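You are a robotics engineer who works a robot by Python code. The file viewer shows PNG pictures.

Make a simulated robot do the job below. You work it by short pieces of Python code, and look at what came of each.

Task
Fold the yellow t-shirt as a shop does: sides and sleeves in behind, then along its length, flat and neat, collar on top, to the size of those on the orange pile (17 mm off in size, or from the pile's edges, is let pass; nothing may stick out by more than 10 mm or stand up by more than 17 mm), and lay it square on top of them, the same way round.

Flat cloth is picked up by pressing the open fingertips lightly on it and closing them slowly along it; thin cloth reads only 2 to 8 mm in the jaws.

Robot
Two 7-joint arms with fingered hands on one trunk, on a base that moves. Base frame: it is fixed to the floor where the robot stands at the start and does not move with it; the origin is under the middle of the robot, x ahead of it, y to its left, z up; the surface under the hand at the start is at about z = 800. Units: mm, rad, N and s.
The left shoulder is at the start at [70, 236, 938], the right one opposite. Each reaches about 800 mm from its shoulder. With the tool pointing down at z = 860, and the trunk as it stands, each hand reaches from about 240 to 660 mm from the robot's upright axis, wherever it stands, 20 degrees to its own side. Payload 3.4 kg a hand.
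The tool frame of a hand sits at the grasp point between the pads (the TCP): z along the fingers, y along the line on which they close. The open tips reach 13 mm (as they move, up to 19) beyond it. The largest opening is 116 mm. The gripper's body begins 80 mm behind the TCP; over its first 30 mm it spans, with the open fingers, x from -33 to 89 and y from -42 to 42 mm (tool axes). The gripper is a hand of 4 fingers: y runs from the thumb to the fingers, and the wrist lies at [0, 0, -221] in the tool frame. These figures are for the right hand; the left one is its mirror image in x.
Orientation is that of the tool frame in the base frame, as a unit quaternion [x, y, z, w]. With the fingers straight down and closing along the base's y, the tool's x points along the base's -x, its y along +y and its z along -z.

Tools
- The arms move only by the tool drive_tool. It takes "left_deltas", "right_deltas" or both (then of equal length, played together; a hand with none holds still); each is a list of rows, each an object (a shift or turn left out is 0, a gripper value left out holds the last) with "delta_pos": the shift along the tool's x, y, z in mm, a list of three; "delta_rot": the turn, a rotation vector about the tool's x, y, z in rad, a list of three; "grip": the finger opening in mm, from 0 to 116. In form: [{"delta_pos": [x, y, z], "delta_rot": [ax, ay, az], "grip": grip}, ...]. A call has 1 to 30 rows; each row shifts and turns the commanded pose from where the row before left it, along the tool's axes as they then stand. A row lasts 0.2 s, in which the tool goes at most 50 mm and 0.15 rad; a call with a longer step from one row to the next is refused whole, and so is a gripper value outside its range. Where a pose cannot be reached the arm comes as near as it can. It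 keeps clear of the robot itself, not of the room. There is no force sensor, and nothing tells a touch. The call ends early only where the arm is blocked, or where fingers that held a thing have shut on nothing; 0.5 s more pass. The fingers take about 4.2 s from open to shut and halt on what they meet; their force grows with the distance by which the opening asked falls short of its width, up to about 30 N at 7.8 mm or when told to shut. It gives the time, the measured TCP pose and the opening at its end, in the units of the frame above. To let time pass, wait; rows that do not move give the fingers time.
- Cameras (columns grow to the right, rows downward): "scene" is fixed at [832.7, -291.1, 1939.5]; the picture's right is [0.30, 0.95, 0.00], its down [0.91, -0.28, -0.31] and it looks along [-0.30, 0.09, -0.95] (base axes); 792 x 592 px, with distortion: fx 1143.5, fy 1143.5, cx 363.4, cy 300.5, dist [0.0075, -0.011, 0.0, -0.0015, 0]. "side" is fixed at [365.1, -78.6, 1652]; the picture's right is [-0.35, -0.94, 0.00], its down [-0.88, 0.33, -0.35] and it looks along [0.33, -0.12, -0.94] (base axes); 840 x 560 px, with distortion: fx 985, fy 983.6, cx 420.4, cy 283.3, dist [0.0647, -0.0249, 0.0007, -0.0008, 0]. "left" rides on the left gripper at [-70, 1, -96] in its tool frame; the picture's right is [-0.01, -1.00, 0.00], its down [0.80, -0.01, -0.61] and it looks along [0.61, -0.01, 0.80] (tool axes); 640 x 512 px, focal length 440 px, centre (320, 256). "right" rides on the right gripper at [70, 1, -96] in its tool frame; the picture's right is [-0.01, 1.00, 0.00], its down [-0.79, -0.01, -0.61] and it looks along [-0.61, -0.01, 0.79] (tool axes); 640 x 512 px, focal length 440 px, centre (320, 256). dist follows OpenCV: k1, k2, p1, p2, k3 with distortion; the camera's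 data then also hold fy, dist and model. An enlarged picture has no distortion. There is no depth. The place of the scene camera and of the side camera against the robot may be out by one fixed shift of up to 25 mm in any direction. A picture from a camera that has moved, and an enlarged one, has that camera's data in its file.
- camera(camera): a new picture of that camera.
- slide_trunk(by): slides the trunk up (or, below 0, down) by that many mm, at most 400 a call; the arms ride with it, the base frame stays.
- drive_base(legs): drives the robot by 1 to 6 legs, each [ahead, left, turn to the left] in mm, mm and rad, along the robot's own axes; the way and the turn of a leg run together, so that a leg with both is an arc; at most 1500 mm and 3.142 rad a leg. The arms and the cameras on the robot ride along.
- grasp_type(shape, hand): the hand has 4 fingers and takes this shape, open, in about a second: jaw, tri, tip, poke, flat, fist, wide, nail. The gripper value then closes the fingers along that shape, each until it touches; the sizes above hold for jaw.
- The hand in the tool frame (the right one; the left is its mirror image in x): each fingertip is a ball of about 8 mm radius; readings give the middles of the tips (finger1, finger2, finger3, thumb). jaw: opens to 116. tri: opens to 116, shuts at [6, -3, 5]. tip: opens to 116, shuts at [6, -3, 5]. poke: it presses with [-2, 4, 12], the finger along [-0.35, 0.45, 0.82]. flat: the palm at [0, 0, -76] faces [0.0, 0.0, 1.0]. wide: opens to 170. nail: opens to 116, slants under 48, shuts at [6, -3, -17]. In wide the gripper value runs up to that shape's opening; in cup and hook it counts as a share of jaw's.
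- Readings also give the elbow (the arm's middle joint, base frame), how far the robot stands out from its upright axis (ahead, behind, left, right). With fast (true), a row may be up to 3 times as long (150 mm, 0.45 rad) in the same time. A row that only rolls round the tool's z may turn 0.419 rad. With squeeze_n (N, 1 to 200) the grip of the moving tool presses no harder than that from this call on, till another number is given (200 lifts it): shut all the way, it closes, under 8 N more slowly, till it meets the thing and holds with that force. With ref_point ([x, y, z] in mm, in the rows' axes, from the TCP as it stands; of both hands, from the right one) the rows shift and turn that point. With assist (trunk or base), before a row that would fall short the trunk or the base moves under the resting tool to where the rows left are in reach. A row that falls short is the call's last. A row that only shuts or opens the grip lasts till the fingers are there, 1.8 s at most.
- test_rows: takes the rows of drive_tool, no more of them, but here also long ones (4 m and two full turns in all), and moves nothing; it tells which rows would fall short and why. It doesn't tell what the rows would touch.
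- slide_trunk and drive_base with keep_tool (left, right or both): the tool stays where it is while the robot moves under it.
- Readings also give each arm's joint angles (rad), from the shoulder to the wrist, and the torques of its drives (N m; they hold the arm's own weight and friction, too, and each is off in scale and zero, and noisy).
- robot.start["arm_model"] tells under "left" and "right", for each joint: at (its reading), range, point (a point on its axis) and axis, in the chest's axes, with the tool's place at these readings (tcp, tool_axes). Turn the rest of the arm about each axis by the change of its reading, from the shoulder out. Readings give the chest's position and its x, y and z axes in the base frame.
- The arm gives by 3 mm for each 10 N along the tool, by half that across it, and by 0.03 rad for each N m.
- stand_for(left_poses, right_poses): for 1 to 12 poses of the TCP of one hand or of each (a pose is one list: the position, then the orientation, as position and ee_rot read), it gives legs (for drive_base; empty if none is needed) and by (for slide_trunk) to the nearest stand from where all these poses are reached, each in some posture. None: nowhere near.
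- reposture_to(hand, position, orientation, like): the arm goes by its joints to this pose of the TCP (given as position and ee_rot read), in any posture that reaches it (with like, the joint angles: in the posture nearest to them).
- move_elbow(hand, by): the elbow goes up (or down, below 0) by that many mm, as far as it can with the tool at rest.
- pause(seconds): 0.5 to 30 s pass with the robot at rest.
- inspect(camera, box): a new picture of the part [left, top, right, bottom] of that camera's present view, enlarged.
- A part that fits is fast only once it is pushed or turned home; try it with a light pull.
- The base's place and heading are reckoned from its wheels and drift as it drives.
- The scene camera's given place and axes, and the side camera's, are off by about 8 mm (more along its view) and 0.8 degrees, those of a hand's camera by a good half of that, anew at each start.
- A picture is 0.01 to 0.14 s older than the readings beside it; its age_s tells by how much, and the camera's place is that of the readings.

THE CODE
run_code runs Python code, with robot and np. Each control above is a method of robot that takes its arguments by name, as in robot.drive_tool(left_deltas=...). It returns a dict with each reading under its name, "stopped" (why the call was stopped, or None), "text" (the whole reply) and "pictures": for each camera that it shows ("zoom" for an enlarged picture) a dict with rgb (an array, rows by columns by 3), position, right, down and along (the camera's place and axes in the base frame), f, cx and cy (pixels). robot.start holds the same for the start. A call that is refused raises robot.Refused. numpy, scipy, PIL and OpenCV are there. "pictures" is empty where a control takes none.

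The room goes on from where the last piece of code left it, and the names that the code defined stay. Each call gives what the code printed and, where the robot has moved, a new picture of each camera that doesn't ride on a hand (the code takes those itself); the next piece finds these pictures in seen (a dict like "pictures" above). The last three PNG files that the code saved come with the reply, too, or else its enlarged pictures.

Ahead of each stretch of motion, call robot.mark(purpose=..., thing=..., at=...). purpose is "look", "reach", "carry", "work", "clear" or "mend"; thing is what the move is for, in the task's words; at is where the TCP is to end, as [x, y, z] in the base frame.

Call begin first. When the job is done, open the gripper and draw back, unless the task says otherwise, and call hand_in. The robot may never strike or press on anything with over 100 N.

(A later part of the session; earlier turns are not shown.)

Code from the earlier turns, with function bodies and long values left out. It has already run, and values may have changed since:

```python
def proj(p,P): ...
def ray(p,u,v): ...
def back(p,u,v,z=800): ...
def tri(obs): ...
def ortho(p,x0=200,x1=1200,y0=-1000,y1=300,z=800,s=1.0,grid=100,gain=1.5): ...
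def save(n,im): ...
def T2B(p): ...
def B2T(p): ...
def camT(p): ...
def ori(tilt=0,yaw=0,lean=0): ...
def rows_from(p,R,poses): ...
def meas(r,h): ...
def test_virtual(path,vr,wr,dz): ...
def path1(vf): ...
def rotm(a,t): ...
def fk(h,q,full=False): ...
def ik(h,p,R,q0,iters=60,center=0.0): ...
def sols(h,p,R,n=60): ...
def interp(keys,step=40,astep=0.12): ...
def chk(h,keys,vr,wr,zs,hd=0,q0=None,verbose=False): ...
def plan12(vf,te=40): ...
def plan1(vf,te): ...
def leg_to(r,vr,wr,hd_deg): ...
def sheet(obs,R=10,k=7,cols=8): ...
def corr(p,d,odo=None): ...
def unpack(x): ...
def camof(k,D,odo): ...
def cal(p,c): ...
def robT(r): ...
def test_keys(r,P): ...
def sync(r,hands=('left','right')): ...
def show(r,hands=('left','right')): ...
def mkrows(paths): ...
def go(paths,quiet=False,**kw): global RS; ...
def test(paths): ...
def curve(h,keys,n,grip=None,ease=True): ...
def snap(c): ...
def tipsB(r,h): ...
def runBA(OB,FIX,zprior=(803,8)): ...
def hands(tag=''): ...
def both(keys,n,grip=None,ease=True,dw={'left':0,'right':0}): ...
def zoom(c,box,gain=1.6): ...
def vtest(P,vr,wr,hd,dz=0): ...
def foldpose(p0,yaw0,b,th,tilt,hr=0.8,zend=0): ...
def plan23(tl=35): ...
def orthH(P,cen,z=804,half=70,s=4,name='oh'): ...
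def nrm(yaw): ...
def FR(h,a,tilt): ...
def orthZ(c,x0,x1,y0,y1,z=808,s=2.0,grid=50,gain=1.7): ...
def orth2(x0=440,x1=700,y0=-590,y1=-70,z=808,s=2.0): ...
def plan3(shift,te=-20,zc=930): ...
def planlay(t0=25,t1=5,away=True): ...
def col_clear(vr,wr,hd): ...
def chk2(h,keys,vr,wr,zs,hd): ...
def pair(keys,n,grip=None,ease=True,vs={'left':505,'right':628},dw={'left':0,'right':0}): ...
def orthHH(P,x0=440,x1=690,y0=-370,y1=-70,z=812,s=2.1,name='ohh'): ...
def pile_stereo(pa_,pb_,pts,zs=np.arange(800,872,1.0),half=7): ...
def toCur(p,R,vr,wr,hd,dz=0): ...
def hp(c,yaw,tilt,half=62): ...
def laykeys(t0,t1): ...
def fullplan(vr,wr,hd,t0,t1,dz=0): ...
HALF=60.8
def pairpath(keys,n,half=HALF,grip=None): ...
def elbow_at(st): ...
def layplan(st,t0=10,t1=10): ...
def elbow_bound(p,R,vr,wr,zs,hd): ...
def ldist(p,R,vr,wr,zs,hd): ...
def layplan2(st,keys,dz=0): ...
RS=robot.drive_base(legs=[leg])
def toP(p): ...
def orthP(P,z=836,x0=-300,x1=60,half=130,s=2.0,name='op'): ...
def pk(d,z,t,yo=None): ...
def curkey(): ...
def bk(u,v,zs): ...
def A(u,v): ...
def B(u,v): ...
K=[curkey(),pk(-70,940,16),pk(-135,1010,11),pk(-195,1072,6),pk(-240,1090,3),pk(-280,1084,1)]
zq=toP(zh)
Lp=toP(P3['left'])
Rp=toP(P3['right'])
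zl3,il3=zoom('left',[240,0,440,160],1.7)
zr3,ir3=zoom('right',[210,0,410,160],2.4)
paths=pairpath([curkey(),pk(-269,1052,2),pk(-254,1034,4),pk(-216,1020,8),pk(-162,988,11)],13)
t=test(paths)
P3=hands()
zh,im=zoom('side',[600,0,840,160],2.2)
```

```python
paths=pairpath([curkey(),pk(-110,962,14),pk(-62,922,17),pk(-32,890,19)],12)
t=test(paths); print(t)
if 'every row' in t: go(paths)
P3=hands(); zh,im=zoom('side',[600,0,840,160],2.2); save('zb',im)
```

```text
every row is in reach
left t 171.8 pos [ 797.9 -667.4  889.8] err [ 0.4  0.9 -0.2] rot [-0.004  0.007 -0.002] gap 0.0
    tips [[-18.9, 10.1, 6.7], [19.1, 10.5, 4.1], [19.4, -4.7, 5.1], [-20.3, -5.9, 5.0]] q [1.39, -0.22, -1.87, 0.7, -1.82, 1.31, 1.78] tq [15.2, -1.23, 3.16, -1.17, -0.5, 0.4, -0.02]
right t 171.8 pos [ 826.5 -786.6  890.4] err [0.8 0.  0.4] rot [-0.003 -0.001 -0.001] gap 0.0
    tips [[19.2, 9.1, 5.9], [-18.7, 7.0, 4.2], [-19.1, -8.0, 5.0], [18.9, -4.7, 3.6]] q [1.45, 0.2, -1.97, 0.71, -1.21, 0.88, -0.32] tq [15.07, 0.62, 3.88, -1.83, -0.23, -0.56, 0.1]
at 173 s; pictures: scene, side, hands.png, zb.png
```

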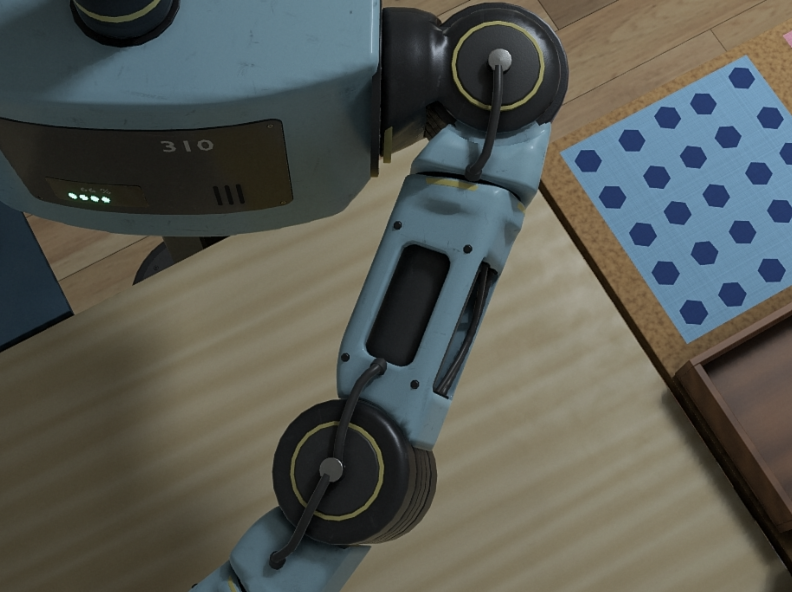

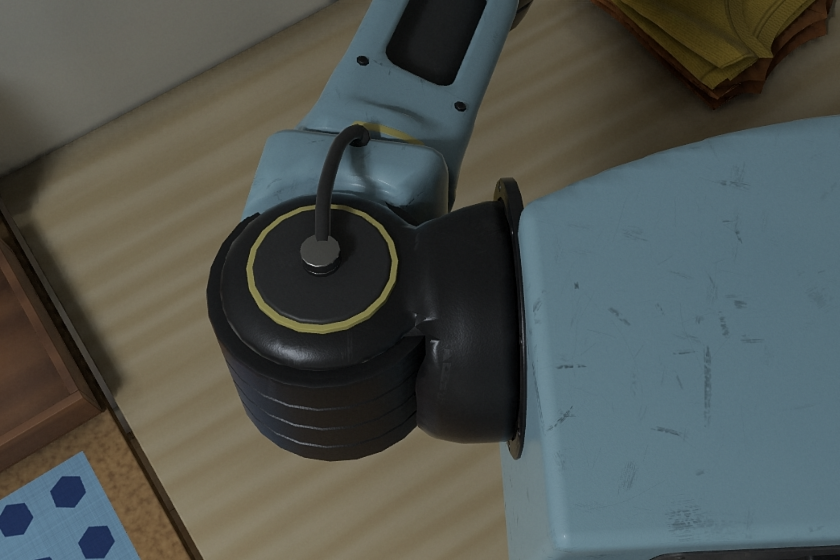

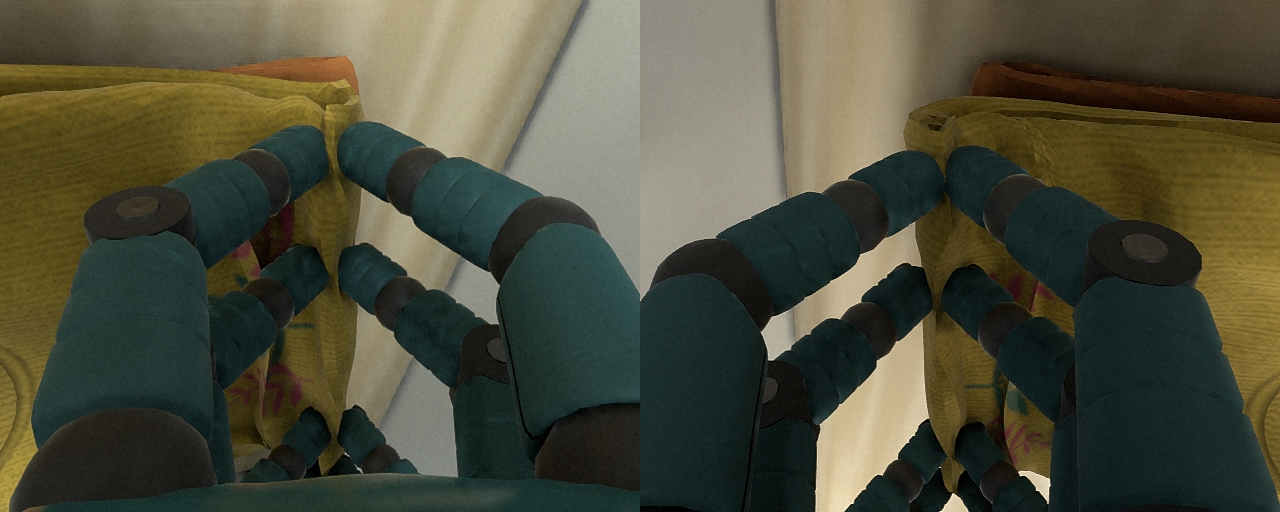

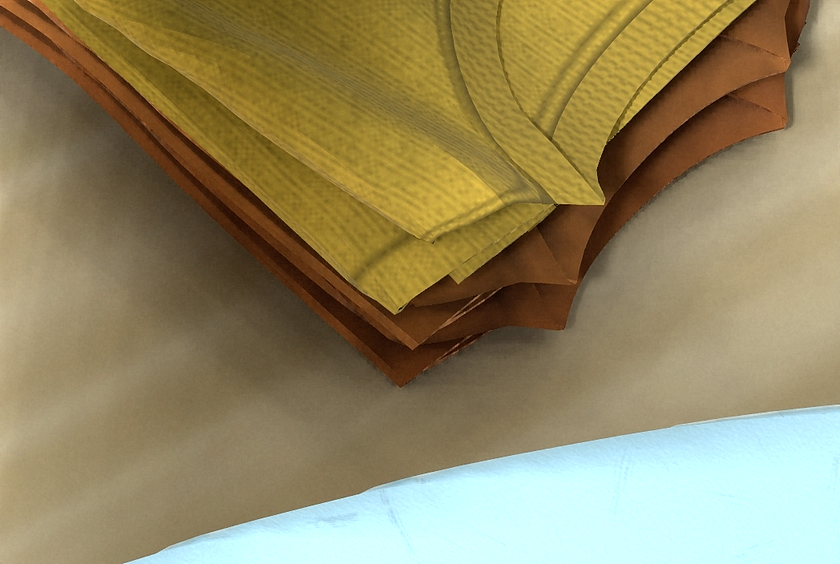

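```python
zq=toP(zh)
print('before: hem',back(zq,399,314,840).round(1),'collar',back(zq,605,205,862).round(1),'shoulder',back(zq,434,243,858).round(1))
paths=pairpath([curkey(),pk(-40,888,19),pk(-47,885,19)],5)
t=test(paths); print(t)
if 'every row' in t: go(paths)
P3=hands(); zh,im=zoom('side',[600,0,840,160],2.2); save('zb',im)
```

```text
before: hem [-190.7   92.9  840. ] collar [-213.1   42.7  862. ] shoulder [-187.    81.3  858. ]
every row is in reach
left t 174.2 pos [ 783.5 -671.   884.8] err [ 0.6  0.8 -0.2] rot [0.004 0.004 0.001] gap 0.0
    tips [[-18.9, 10.1, 6.7], [19.1, 10.5, 4.1], [19.4, -4.7, 5.1], [-20.3, -5.9, 5.0]] q [1.37, -0.24, -1.88, 0.7, -1.83, 1.32, 1.82] tq [13.38, -2.04, 3.35, -1.14, -0.31, 0.34, -0.09]
right t 174.2 pos [ 811.9 -790.   885.5] err [0.9 0.1 0.5] rot [-0.001 -0.002 -0.001] gap 0.0
    tips [[19.2, 9.1, 5.9], [-18.7, 7.0, 4.2], [-19.1, -8.0, 5.0], [18.9, -4.7, 3.6]] q [1.47, 0.28, -2.0, 0.84, -1.24, 0.84, -0.27] tq [14.01, 0.41, 4.31, -1.9, -0.23, -0.3, 0.04]
at 175 s; pictures: scene, side, hands.png, zb.png
```

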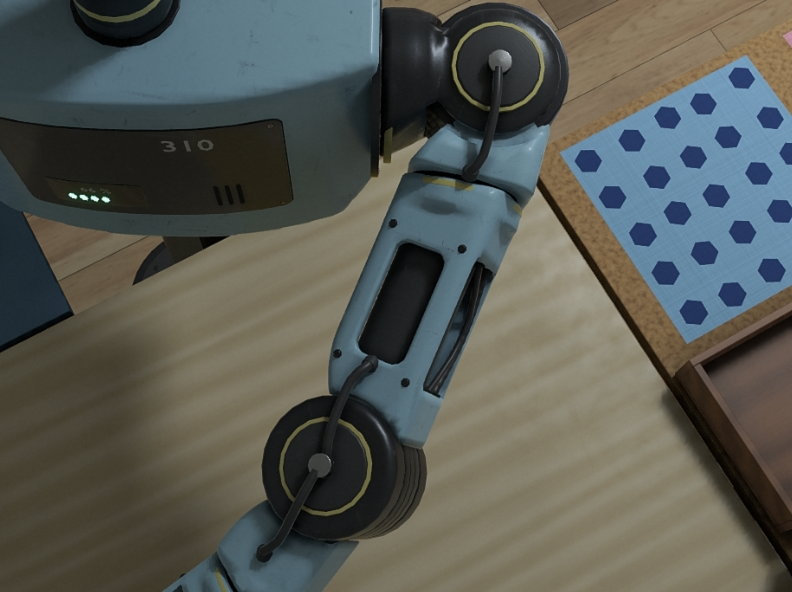

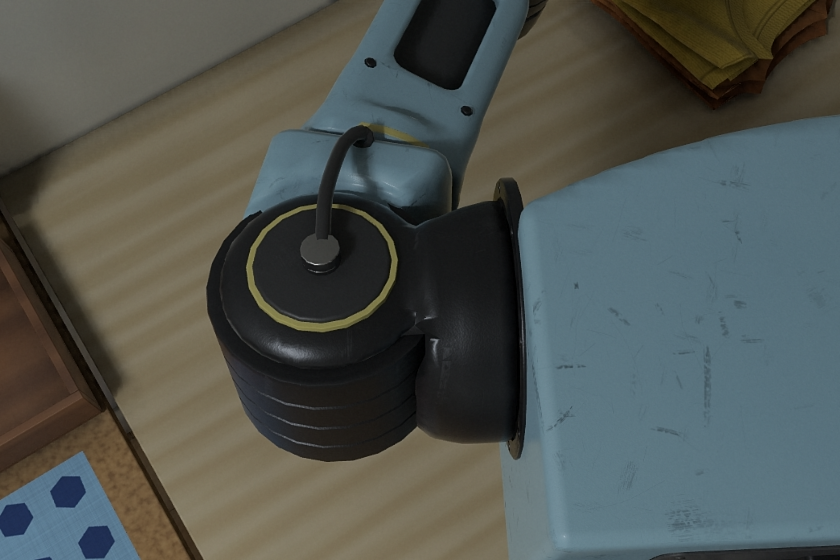

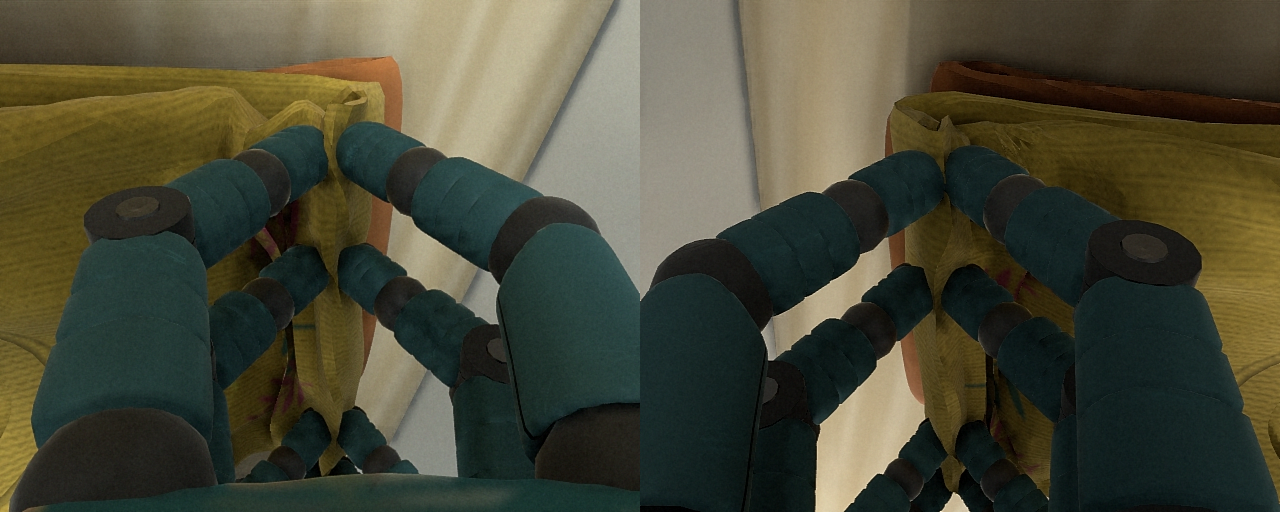

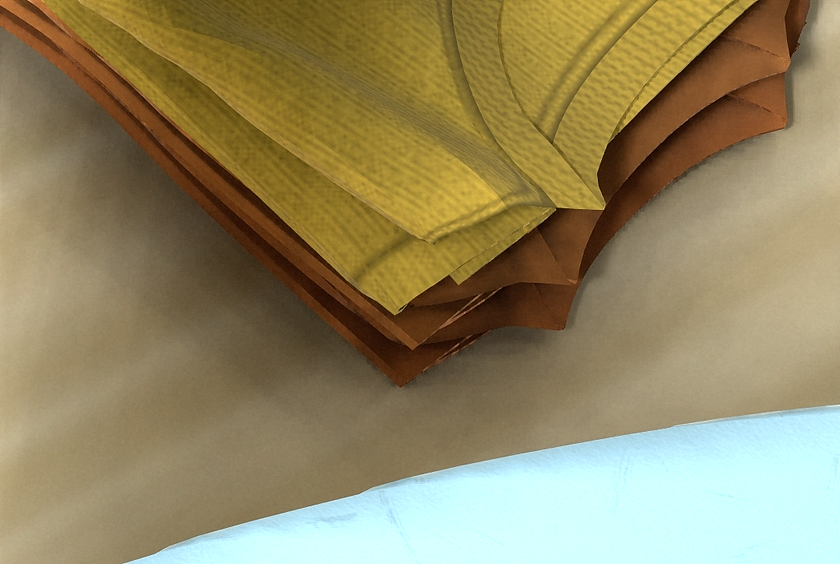

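```python
Lp=toP(P3['left']); Rp=toP(P3['right'])
print(Lp['position'].round(0),Rp['position'].round(0))
for nm,p,pts in (('yellow left low',Lp,[(5,64),(150,67),(280,72),(380,84)]),('yellow left top',Lp,[(5,110),(150,97),(215,86)]),('yellow right low',Rp,[(635,124),(500,110),(400,100),(300,91)]),('yellow right top',Rp,[(635,160),(500,135)])):
    for z in (848,860): print(nm,z,[back(p,u,v,z).round(0)[:2].tolist() for u,v in pts])
for nm,p,pts in (('orange left',Lp,[(280,70),(392,57),(402,100),(380,270)]),('orange right (outer)',Rp,[(635,110),(500,87),(310,61)]),('orange far',Rp,[(246,140),(268,370)])):
    for z in (810,835): print(nm,z,[back(p,u,v,z).round(0)[:2].tolist() for u,v in pts])
```

```text
[-86. 116. 977.] [ -81. -144.  971.]
yellow left low 848 [[-119.0, 89.0], [-87.0, 86.0], [-52.0, 82.0], [-20.0, 76.0]]
yellow left low 860 [[-116.0, 91.0], [-87.0, 88.0], [-55.0, 85.0], [-26.0, 79.0]]
yellow left top 848 [[-123.0, 78.0], [-89.0, 78.0], [-71.0, 79.0]]
yellow left top 860 [[-120.0, 82.0], [-88.0, 82.0], [-72.0, 83.0]]
yellow right low 848 [[-120.0, -102.0], [-89.0, -102.0], [-63.0, -102.0], [-33.0, -102.0]]
yellow right low 860 [[-117.0, -107.0], [-88.0, -107.0], [-64.0, -106.0], [-38.0, -106.0]]
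yellow right top 848 [[-124.0, -93.0], [-91.0, -96.0]]
yellow right top 860 [[-120.0, -98.0], [-90.0, -100.0]]
orange left 810 [[-42.0, 72.0], [4.0, 74.0], [11.0, 56.0], [9.0, -36.0]]
orange left 835 [[-49.0, 79.0], [-10.0, 80.0], [-4.0, 65.0], [-5.0, -13.0]]
orange right (outer) 810 [[-131.0, -94.0], [-90.0, -97.0], [-23.0, -100.0]]
orange right (outer) 835 [[-123.0, -102.0], [-88.0, -104.0], [-32.0, -107.0]]
orange far 810 [[8.0, -66.0], [11.0, 95.0]]
orange far 835 [[-6.0, -78.0], [-3.0, 58.0]]
at 175 s; pictures: none, as the robot has not moved
```

```python
YO=-12.5
robot.mark(purpose='mend',thing='folded yellow t-shirt lies 10 mm too far in: lay it square on the orange pile',at=T2B(hp(*pk(-43,890,19),HALF)['left'][0]).tolist())
top=pk(-268,1056,2)
p1=pairpath([curkey(),pk(-103,955,14),pk(-168,1030,9),pk(-222,1066,5),top],14)
p2=pairpath([top,pk(-256,1035,4),pk(-216,1020,8),pk(-162,988,11),pk(-112,960,14),pk(-68,921,17),pk(-43,890,19)],20)
t=test({h:p1[h]+p2[h][:16] for h in p1}); print(t)
if 'every row' in t:
    go(p1,quiet=True); print(B2T(RS['right_elbow']))
    if not RS['stopped']: go(p2)
P3=hands(); zh,im=zoom('side',[600,0,840,160],2.2); save('zb',im)
```

```text
every row is in reach
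[ 284.805 -862.47  1327.   ]
left t 182.7 pos [ 787.4 -670.6  890.1] err [0.5 0.7 0.1] rot [-0.     0.005  0.003] gap 0.0
    tips [[-18.9, 10.1, 6.7], [19.0, 10.0, 3.9], [19.4, -4.7, 5.1], [-20.3, -5.9, 5.0]] q [1.39, -0.23, -1.89, 0.71, -1.81, 1.32, 1.81] tq [15.05, -1.09, 3.27, -1.0, -0.55, 0.34, -0.01]
right t 182.7 pos [ 815.3 -789.3  890.7] err [0.2 0.3 0.7] rot [-0.003 -0.004  0.001] gap 0.0
    tips [[19.2, 9.1, 5.9], [-18.7, 7.0, 4.2], [-19.8, -8.4, 5.4], [18.9, -4.7, 3.6]] q [1.48, 0.26, -2.0, 0.83, -1.23, 0.85, -0.28] tq [14.25, -0.32, 4.66, -2.0, -0.08, -0.48, 0.03]
at 184 s; pictures: scene, side, hands.png, zb.png
```

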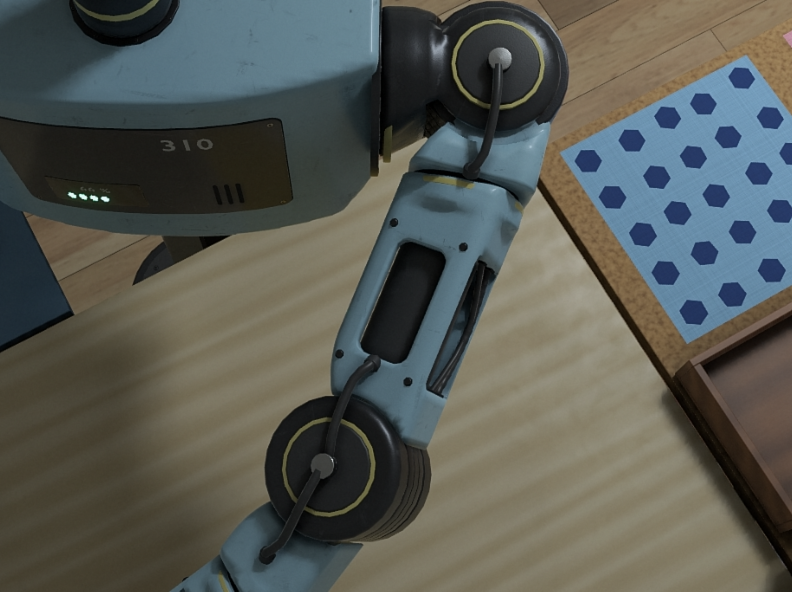

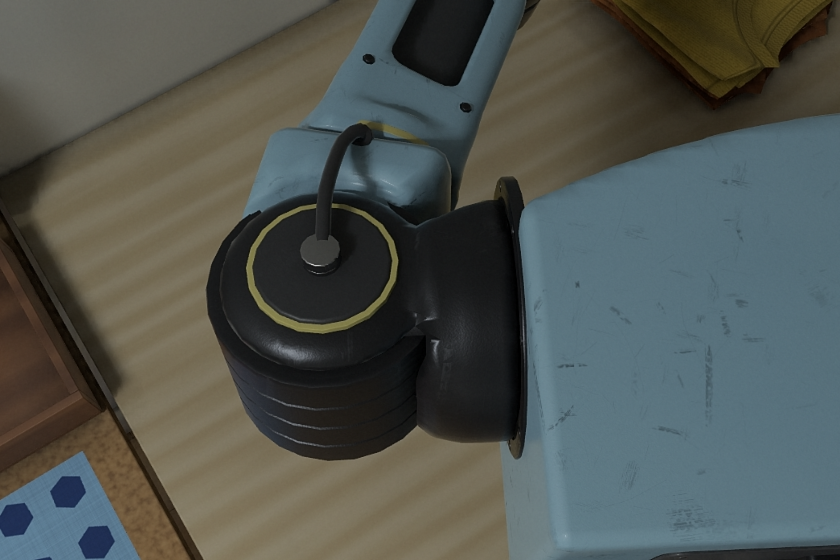

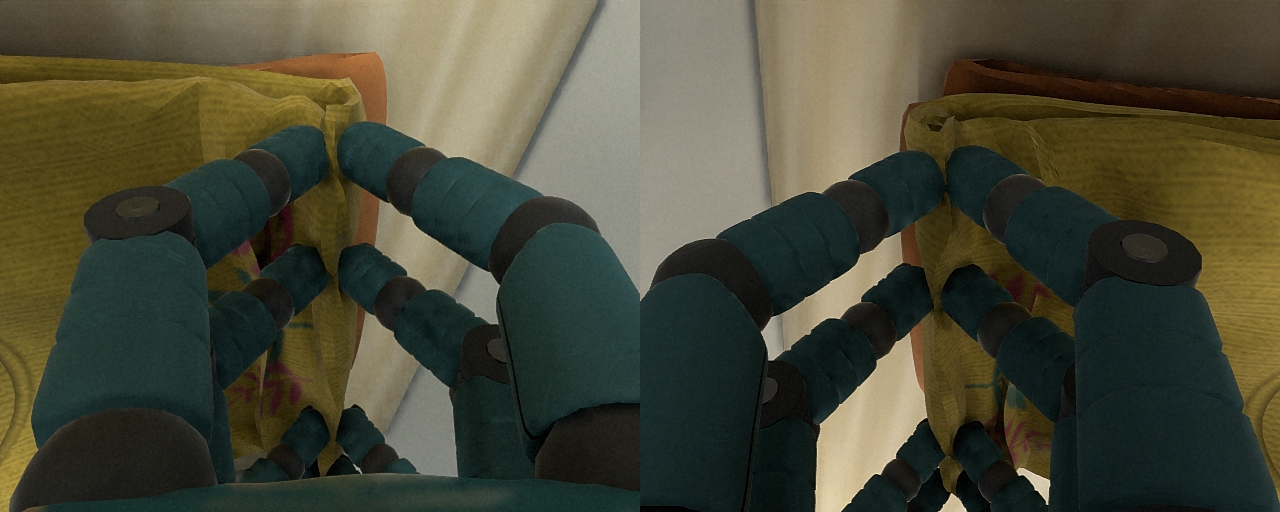

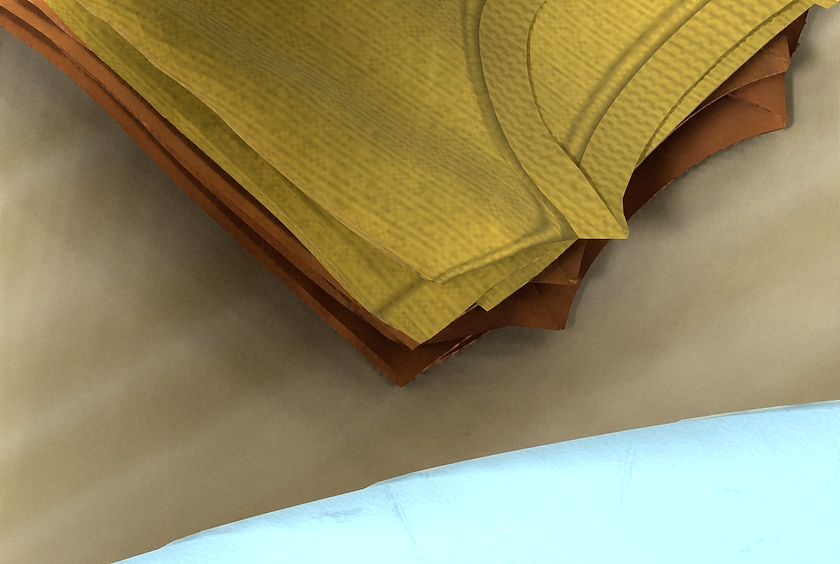

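```python
zq=toP(zh)
print('hem',back(zq,421,344,840).round(1),'collar',back(zq,627,238,862).round(1),'shoulder',back(zq,441,283,858).round(1))
robot.mark(purpose='clear',thing='yellow t-shirt, let go of the fold',at=T2B(hp(*pk(-34,893,19),HALF)['left'][0]).tolist())
ks_=[(-42,889,0),(-41,888,22),(-40,888,22),(-38,889,22),(-36,890,22),(-34,892,22),(-33,894,22)]
paths={h:[hp(*pk(d,z,19),HALF)[h]+(g,) for d,z,g in ks_] for h in ('left','right')}
t=test(paths); print(t)
if 'every row' in t: go(paths)
P3=hands(); zh,im=zoom('side',[600,0,840,160],2.2); save('zb',im)
```

```text
hem [-200.8   96.1  840. ] collar [-223.6   46.8  862. ] shoulder [-196.1   89.8  858. ]
every row is in reach
left t 186.7 pos [ 797.3 -668.1  893.3] err [ 0.6  1.  -0.7] rot [0.001 0.004 0.003] gap 22.4
    tips [[-19.0, 18.5, 4.1], [19.0, 18.4, 5.7], [19.2, -19.8, 5.2], [-17.3, -19.0, 5.0]] q [1.4, -0.22, -1.89, 0.69, -1.8, 1.32, 1.78] tq [14.95, -1.27, 3.56, -0.82, -0.42, 0.22, -0.03]
right t 186.7 pos [ 825.5 -787.6  894.5] err [ 0.6 -0.3  0.5] rot [-0.    -0.004  0.001] gap 22.2
    tips [[18.8, 19.0, 4.2], [-18.3, 18.5, 5.3], [-19.5, -18.3, 4.8], [18.9, -18.7, 5.0]] q [1.46, 0.21, -1.98, 0.74, -1.21, 0.88, -0.32] tq [14.78, -0.27, 4.19, -1.61, -0.03, -0.34, 0.08]
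at 187 s; pictures: scene, side, hands.png, zb.png
```

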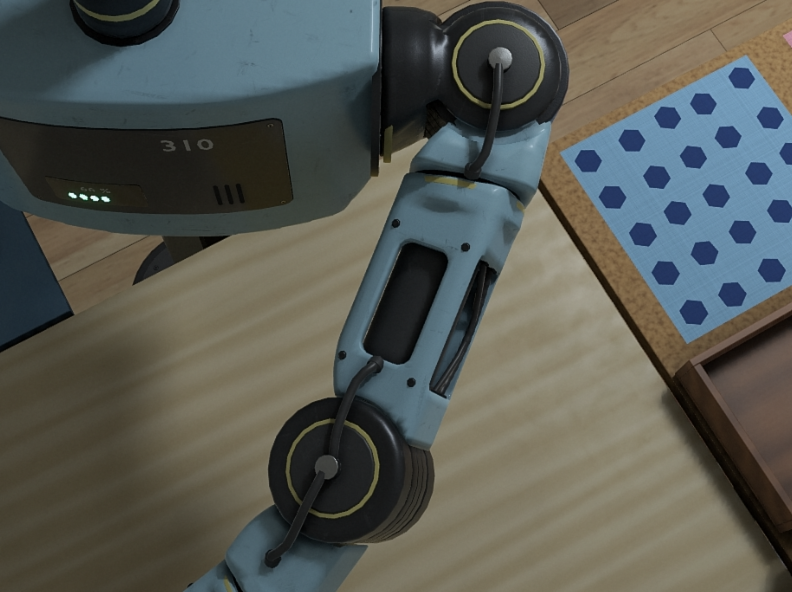

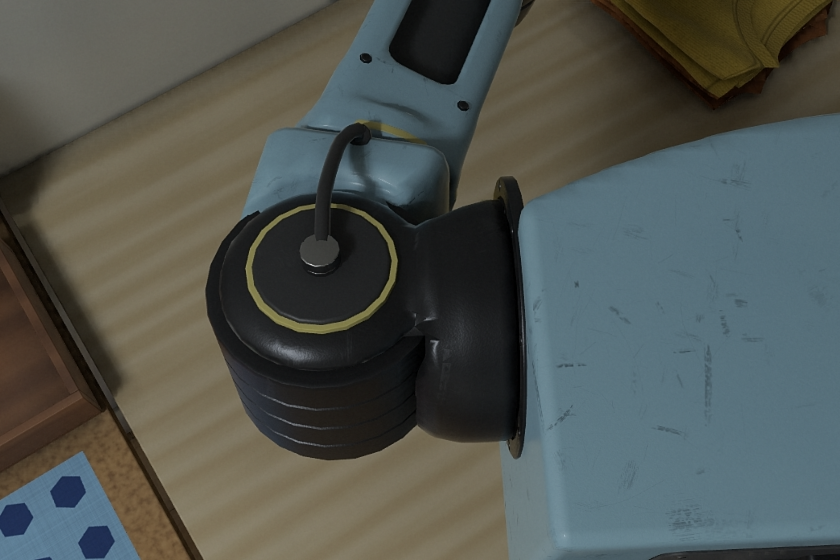

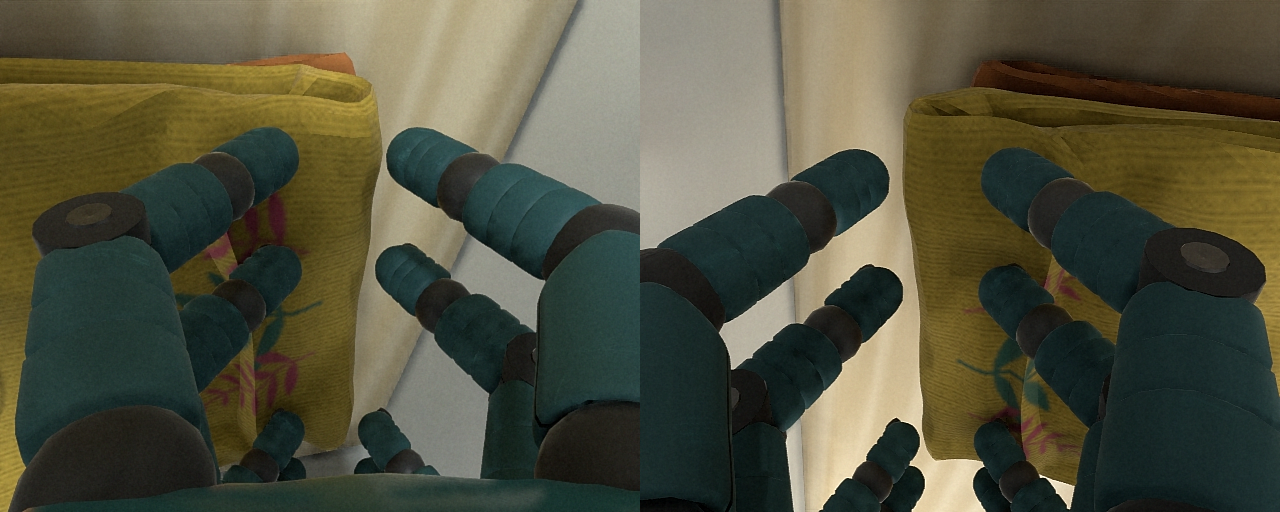

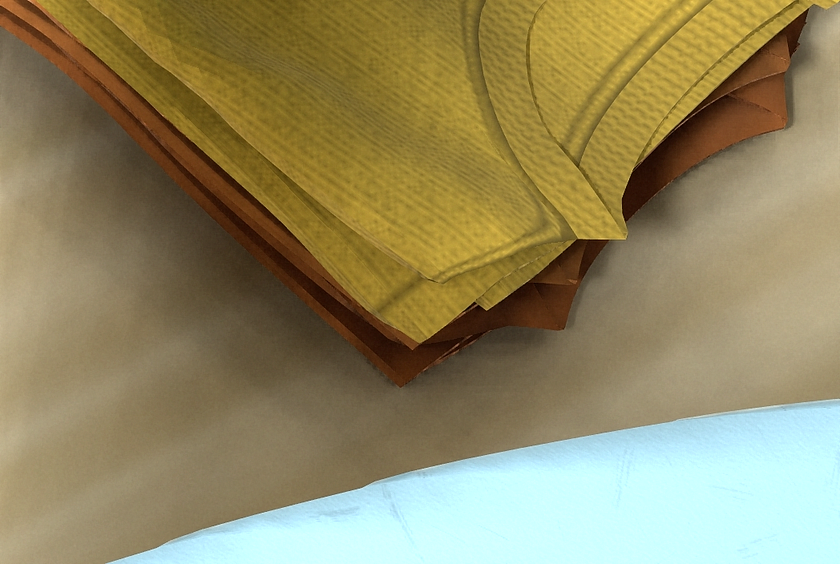

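```python
Lp=toP(P3['left']); Rp=toP(P3['right'])
for z in (855,865,875): print(z,'front L',[back(Lp,u,v,z).round(0)[:2].tolist() for u,v in ((376,100),(380,150),(362,290),(350,440))],'front R',[back(Rp,u,v,z).round(0)[:2].tolist() for u,v in ((265,120),(268,220),(281,320),(286,450))])
zl2,il2=zoom('left',[130,200,430,500],2.0); zr2,ir2=zoom('right',[240,230,520,510],2.4)
save('zz',np.hstack([il2,ir2]))
zl,il=zoom('left',[100,30,400,270],1.7); zr,ir=zoom('right',[240,50,540,290],2.4)
save('zy',np.hstack([il,ir]))
for r in pile_stereo(Lp,Rp,[(x,y) for y in (-5,) for x in (-15,-25,-35,-45,-55)],zs=np.arange(850,900,0.5),half=7): print(r)
```

```text
855 front L [[-6.0, 70.0], [-3.0, 52.0], [-5.0, -13.0], [-4.0, -135.0]] front R [[-6.0, -92.0], [-4.0, -53.0], [-6.0, 1.0], [-2.0, 118.0]]
865 front L [[-11.0, 73.0], [-8.0, 57.0], [-10.0, -3.0], [-9.0, -116.0]] front R [[-11.0, -96.0], [-9.0, -60.0], [-11.0, -11.0], [-7.0, 97.0]]
875 front L [[-16.0, 77.0], [-13.0, 62.0], [-15.0, 7.0], [-14.0, -97.0]] front R [[-16.0, -100.0], [-14.0, -68.0], [-16.0, -22.0], [-12.0, 76.0]]
(-15, -5, 861.5, 0.72)
(-25, -5, 871.5, 0.45)
(-35, -5, 873.0, 0.4)
(-45, -5, 870.0, 0.57)
(-55, -5, 892.0, 0.54)
at 187 s; pictures: zz.png, zy.png
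```

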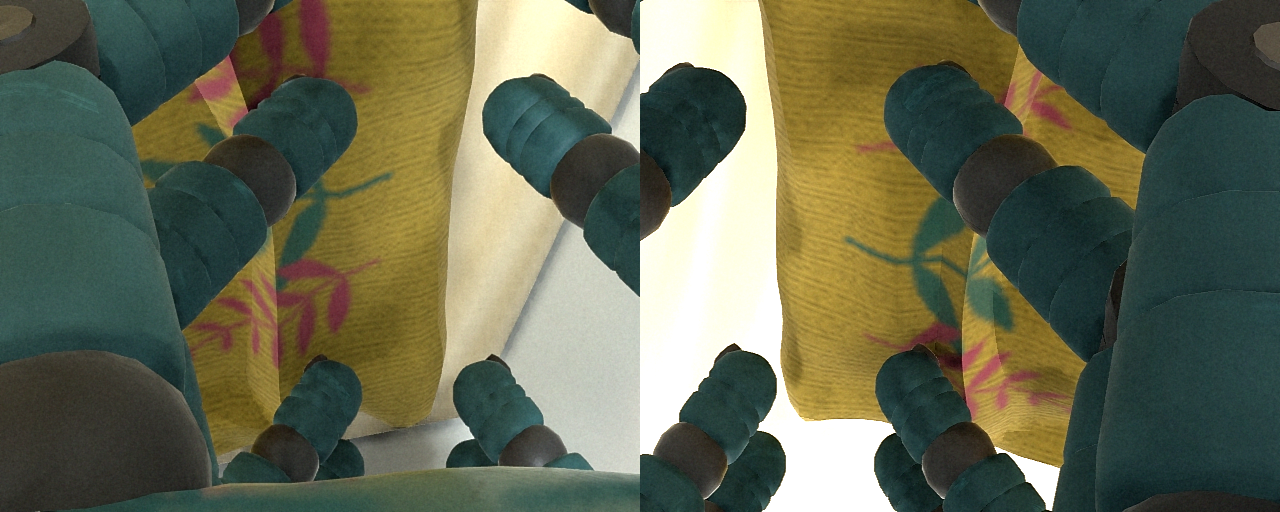

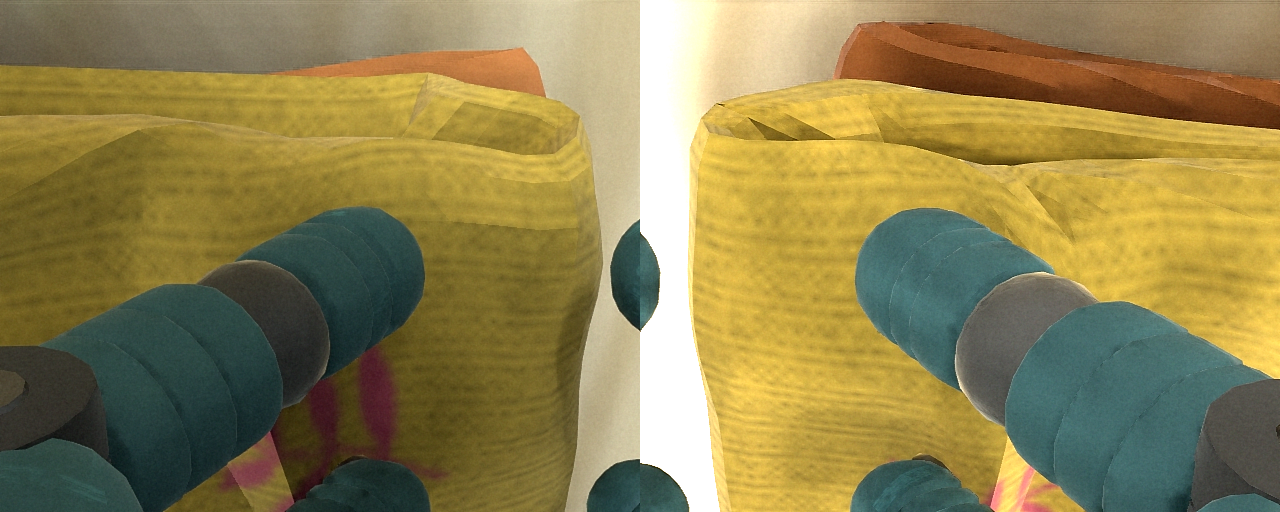

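```python
robot.mark(purpose='clear',thing='yellow t-shirt, hands up off the fold',at=T2B(hp(*pk(-95,935,14),HALF)['left'][0]).tolist())
paths=pairpath([curkey(),pk(-34,912,19),pk(-55,932,17),pk(-95,938,14)],9)
t=test(paths); print(t)
if 'every row' in t: go(paths)
P3=hands(); zh,im=zoom('side',[600,0,840,160],2.2); save('zb',im)
orthP([P3['left'],P3['right']],z=866,x0=-260,x1=40,half=130,s=2.3)
```

```text
every row is in reach
left t 189.0 pos [ 736.2 -682.8  937.9] err [-0.   0.4 -0.1] rot [ 0.001 -0.001 -0.   ] gap 22.4
    tips [[-19.0, 18.5, 4.1], [19.0, 18.4, 5.7], [19.2, -19.8, 5.2], [-17.3, -19.0, 5.0]] q [1.49, -0.2, -1.81, 0.91, -1.74, 1.42, 1.92] tq [14.0, -1.13, 4.72, -1.02, -0.35, 0.17, -0.09]
right t 189.0 pos [ 764.5 -801.9  938.1] err [ 0.1 -0.4  0.1] rot [ 0.004 -0.007 -0.003] gap 22.2
    tips [[18.8, 19.0, 4.2], [-18.3, 18.5, 5.3], [-19.5, -18.3, 4.8], [18.9, -18.7, 5.0]] q [1.66, 0.46, -2.05, 1.17, -1.28, 0.95, -0.14] tq [12.94, -0.77, 5.6, -1.82, 0.01, -0.25, 0.02]
at 189 s; pictures: scene, side, hands.png, zb.png, op.png
```

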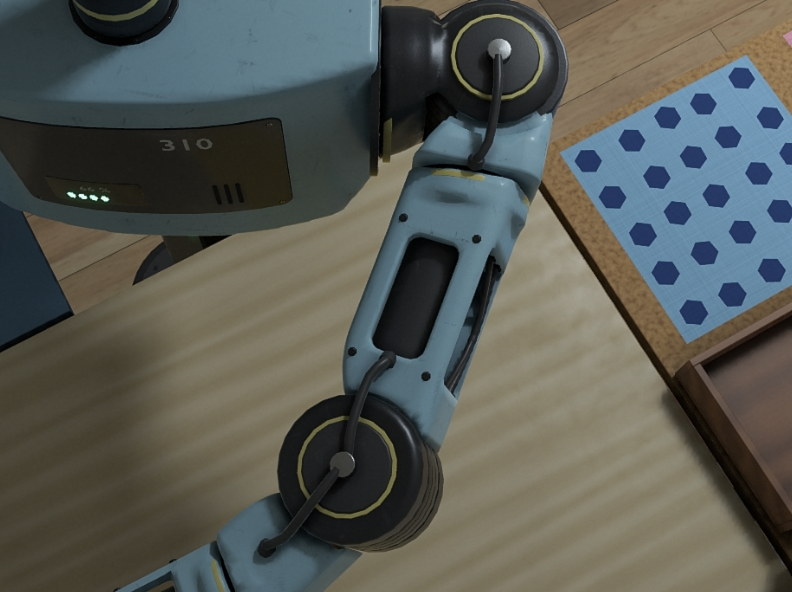

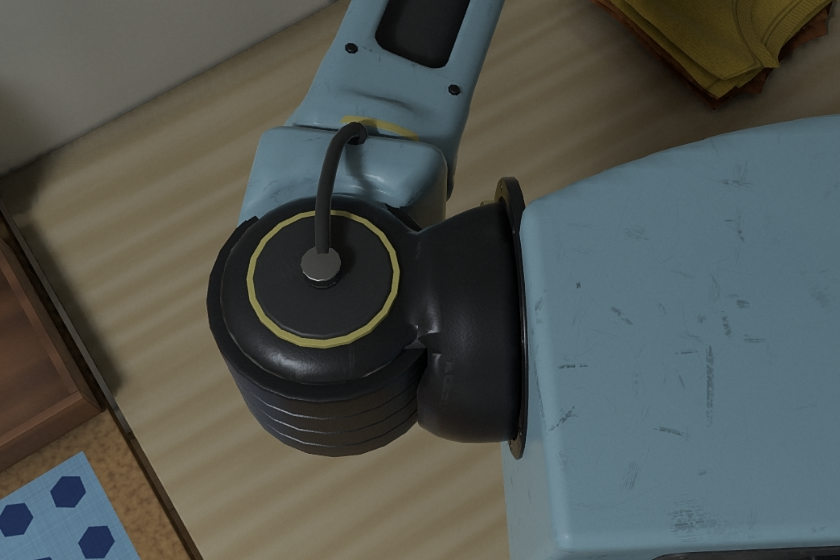

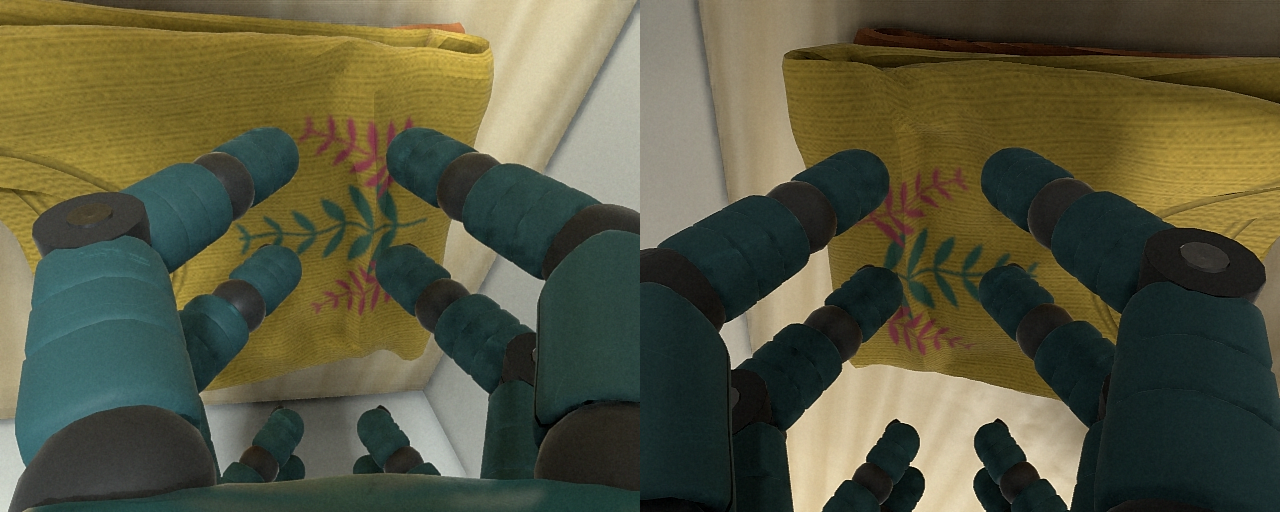

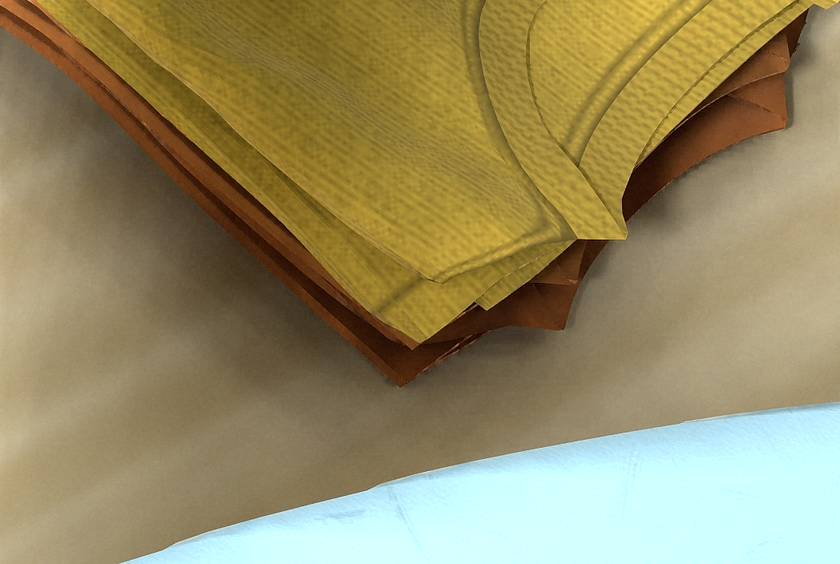

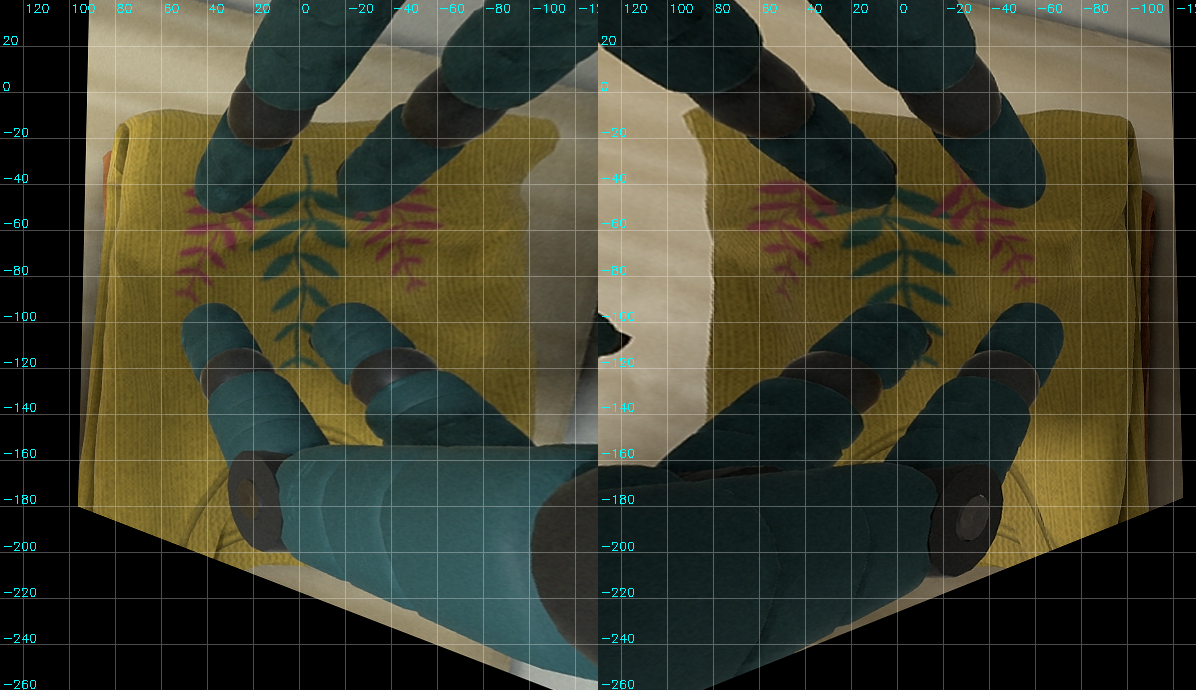

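```python
Lp=toP(P3['left']); Rp=toP(P3['right'])
zl,il=zoom('left',[200,100,500,340],1.9); zr,ir=zoom('right',[140,130,440,370],2.6)
save('zz',np.hstack([il,ir]))
a,b=toP(zl),toP(zr)
pts=[(x,y) for y in (40,-2,-45) for x in (-20,-30,-45,-55,-65,-75,-85,-100,-115)]
for r in pile_stereo(a,b,pts,zs=np.arange(848,890,0.5),half=8): print(r)
zl4,il4=zoom('left',[240,0,520,140],1.7); zr4,ir4=zoom('right',[120,0,400,140],2.6)
save('zy',np.hstack([il4,ir4]))
```

```text
(-20, 40, 848.0, 0.15)
(-30, 40, 885.5, 0.2)
(-45, 40, 854.5, 0.53)
(-55, 40, 879.5, 0.49)
(-65, 40, 880.5, 0.41)
(-75, 40, 869.0, 0.72)
(-85, 40, 868.5, 0.37)
(-100, 40, 889.0, 0.36)
(-115, 40, 889.5, 0.31)
(-20, -2, 868.0, 0.2)
(-30, -2, 882.0, 0.29)
(-45, -2, 870.0, 0.62)
(-55, -2, 870.5, 0.39)
(-65, -2, 863.5, 0.33)
(-75, -2, 864.0, 0.5)
(-85, -2, 882.5, 0.23)
(-100, -2, 883.0, 0.58)
(-115, -2, 860.0, 0.44)
(-20, -45, 862.5, 0.25)
(-30, -45, 861.5, 0.3)
(-45, -45, 859.0, 0.34)
(-55, -45, 862.5, 0.28)
(-65, -45, 862.5, 0.44)
(-75, -45, 862.5, 0.75)
(-85, -45, 863.0, 0.39)
(-100, -45, 883.5, 0.67)
(-115, -45, 885.0, 0.41)
at 189 s; pictures: zz.png, zy.png
```

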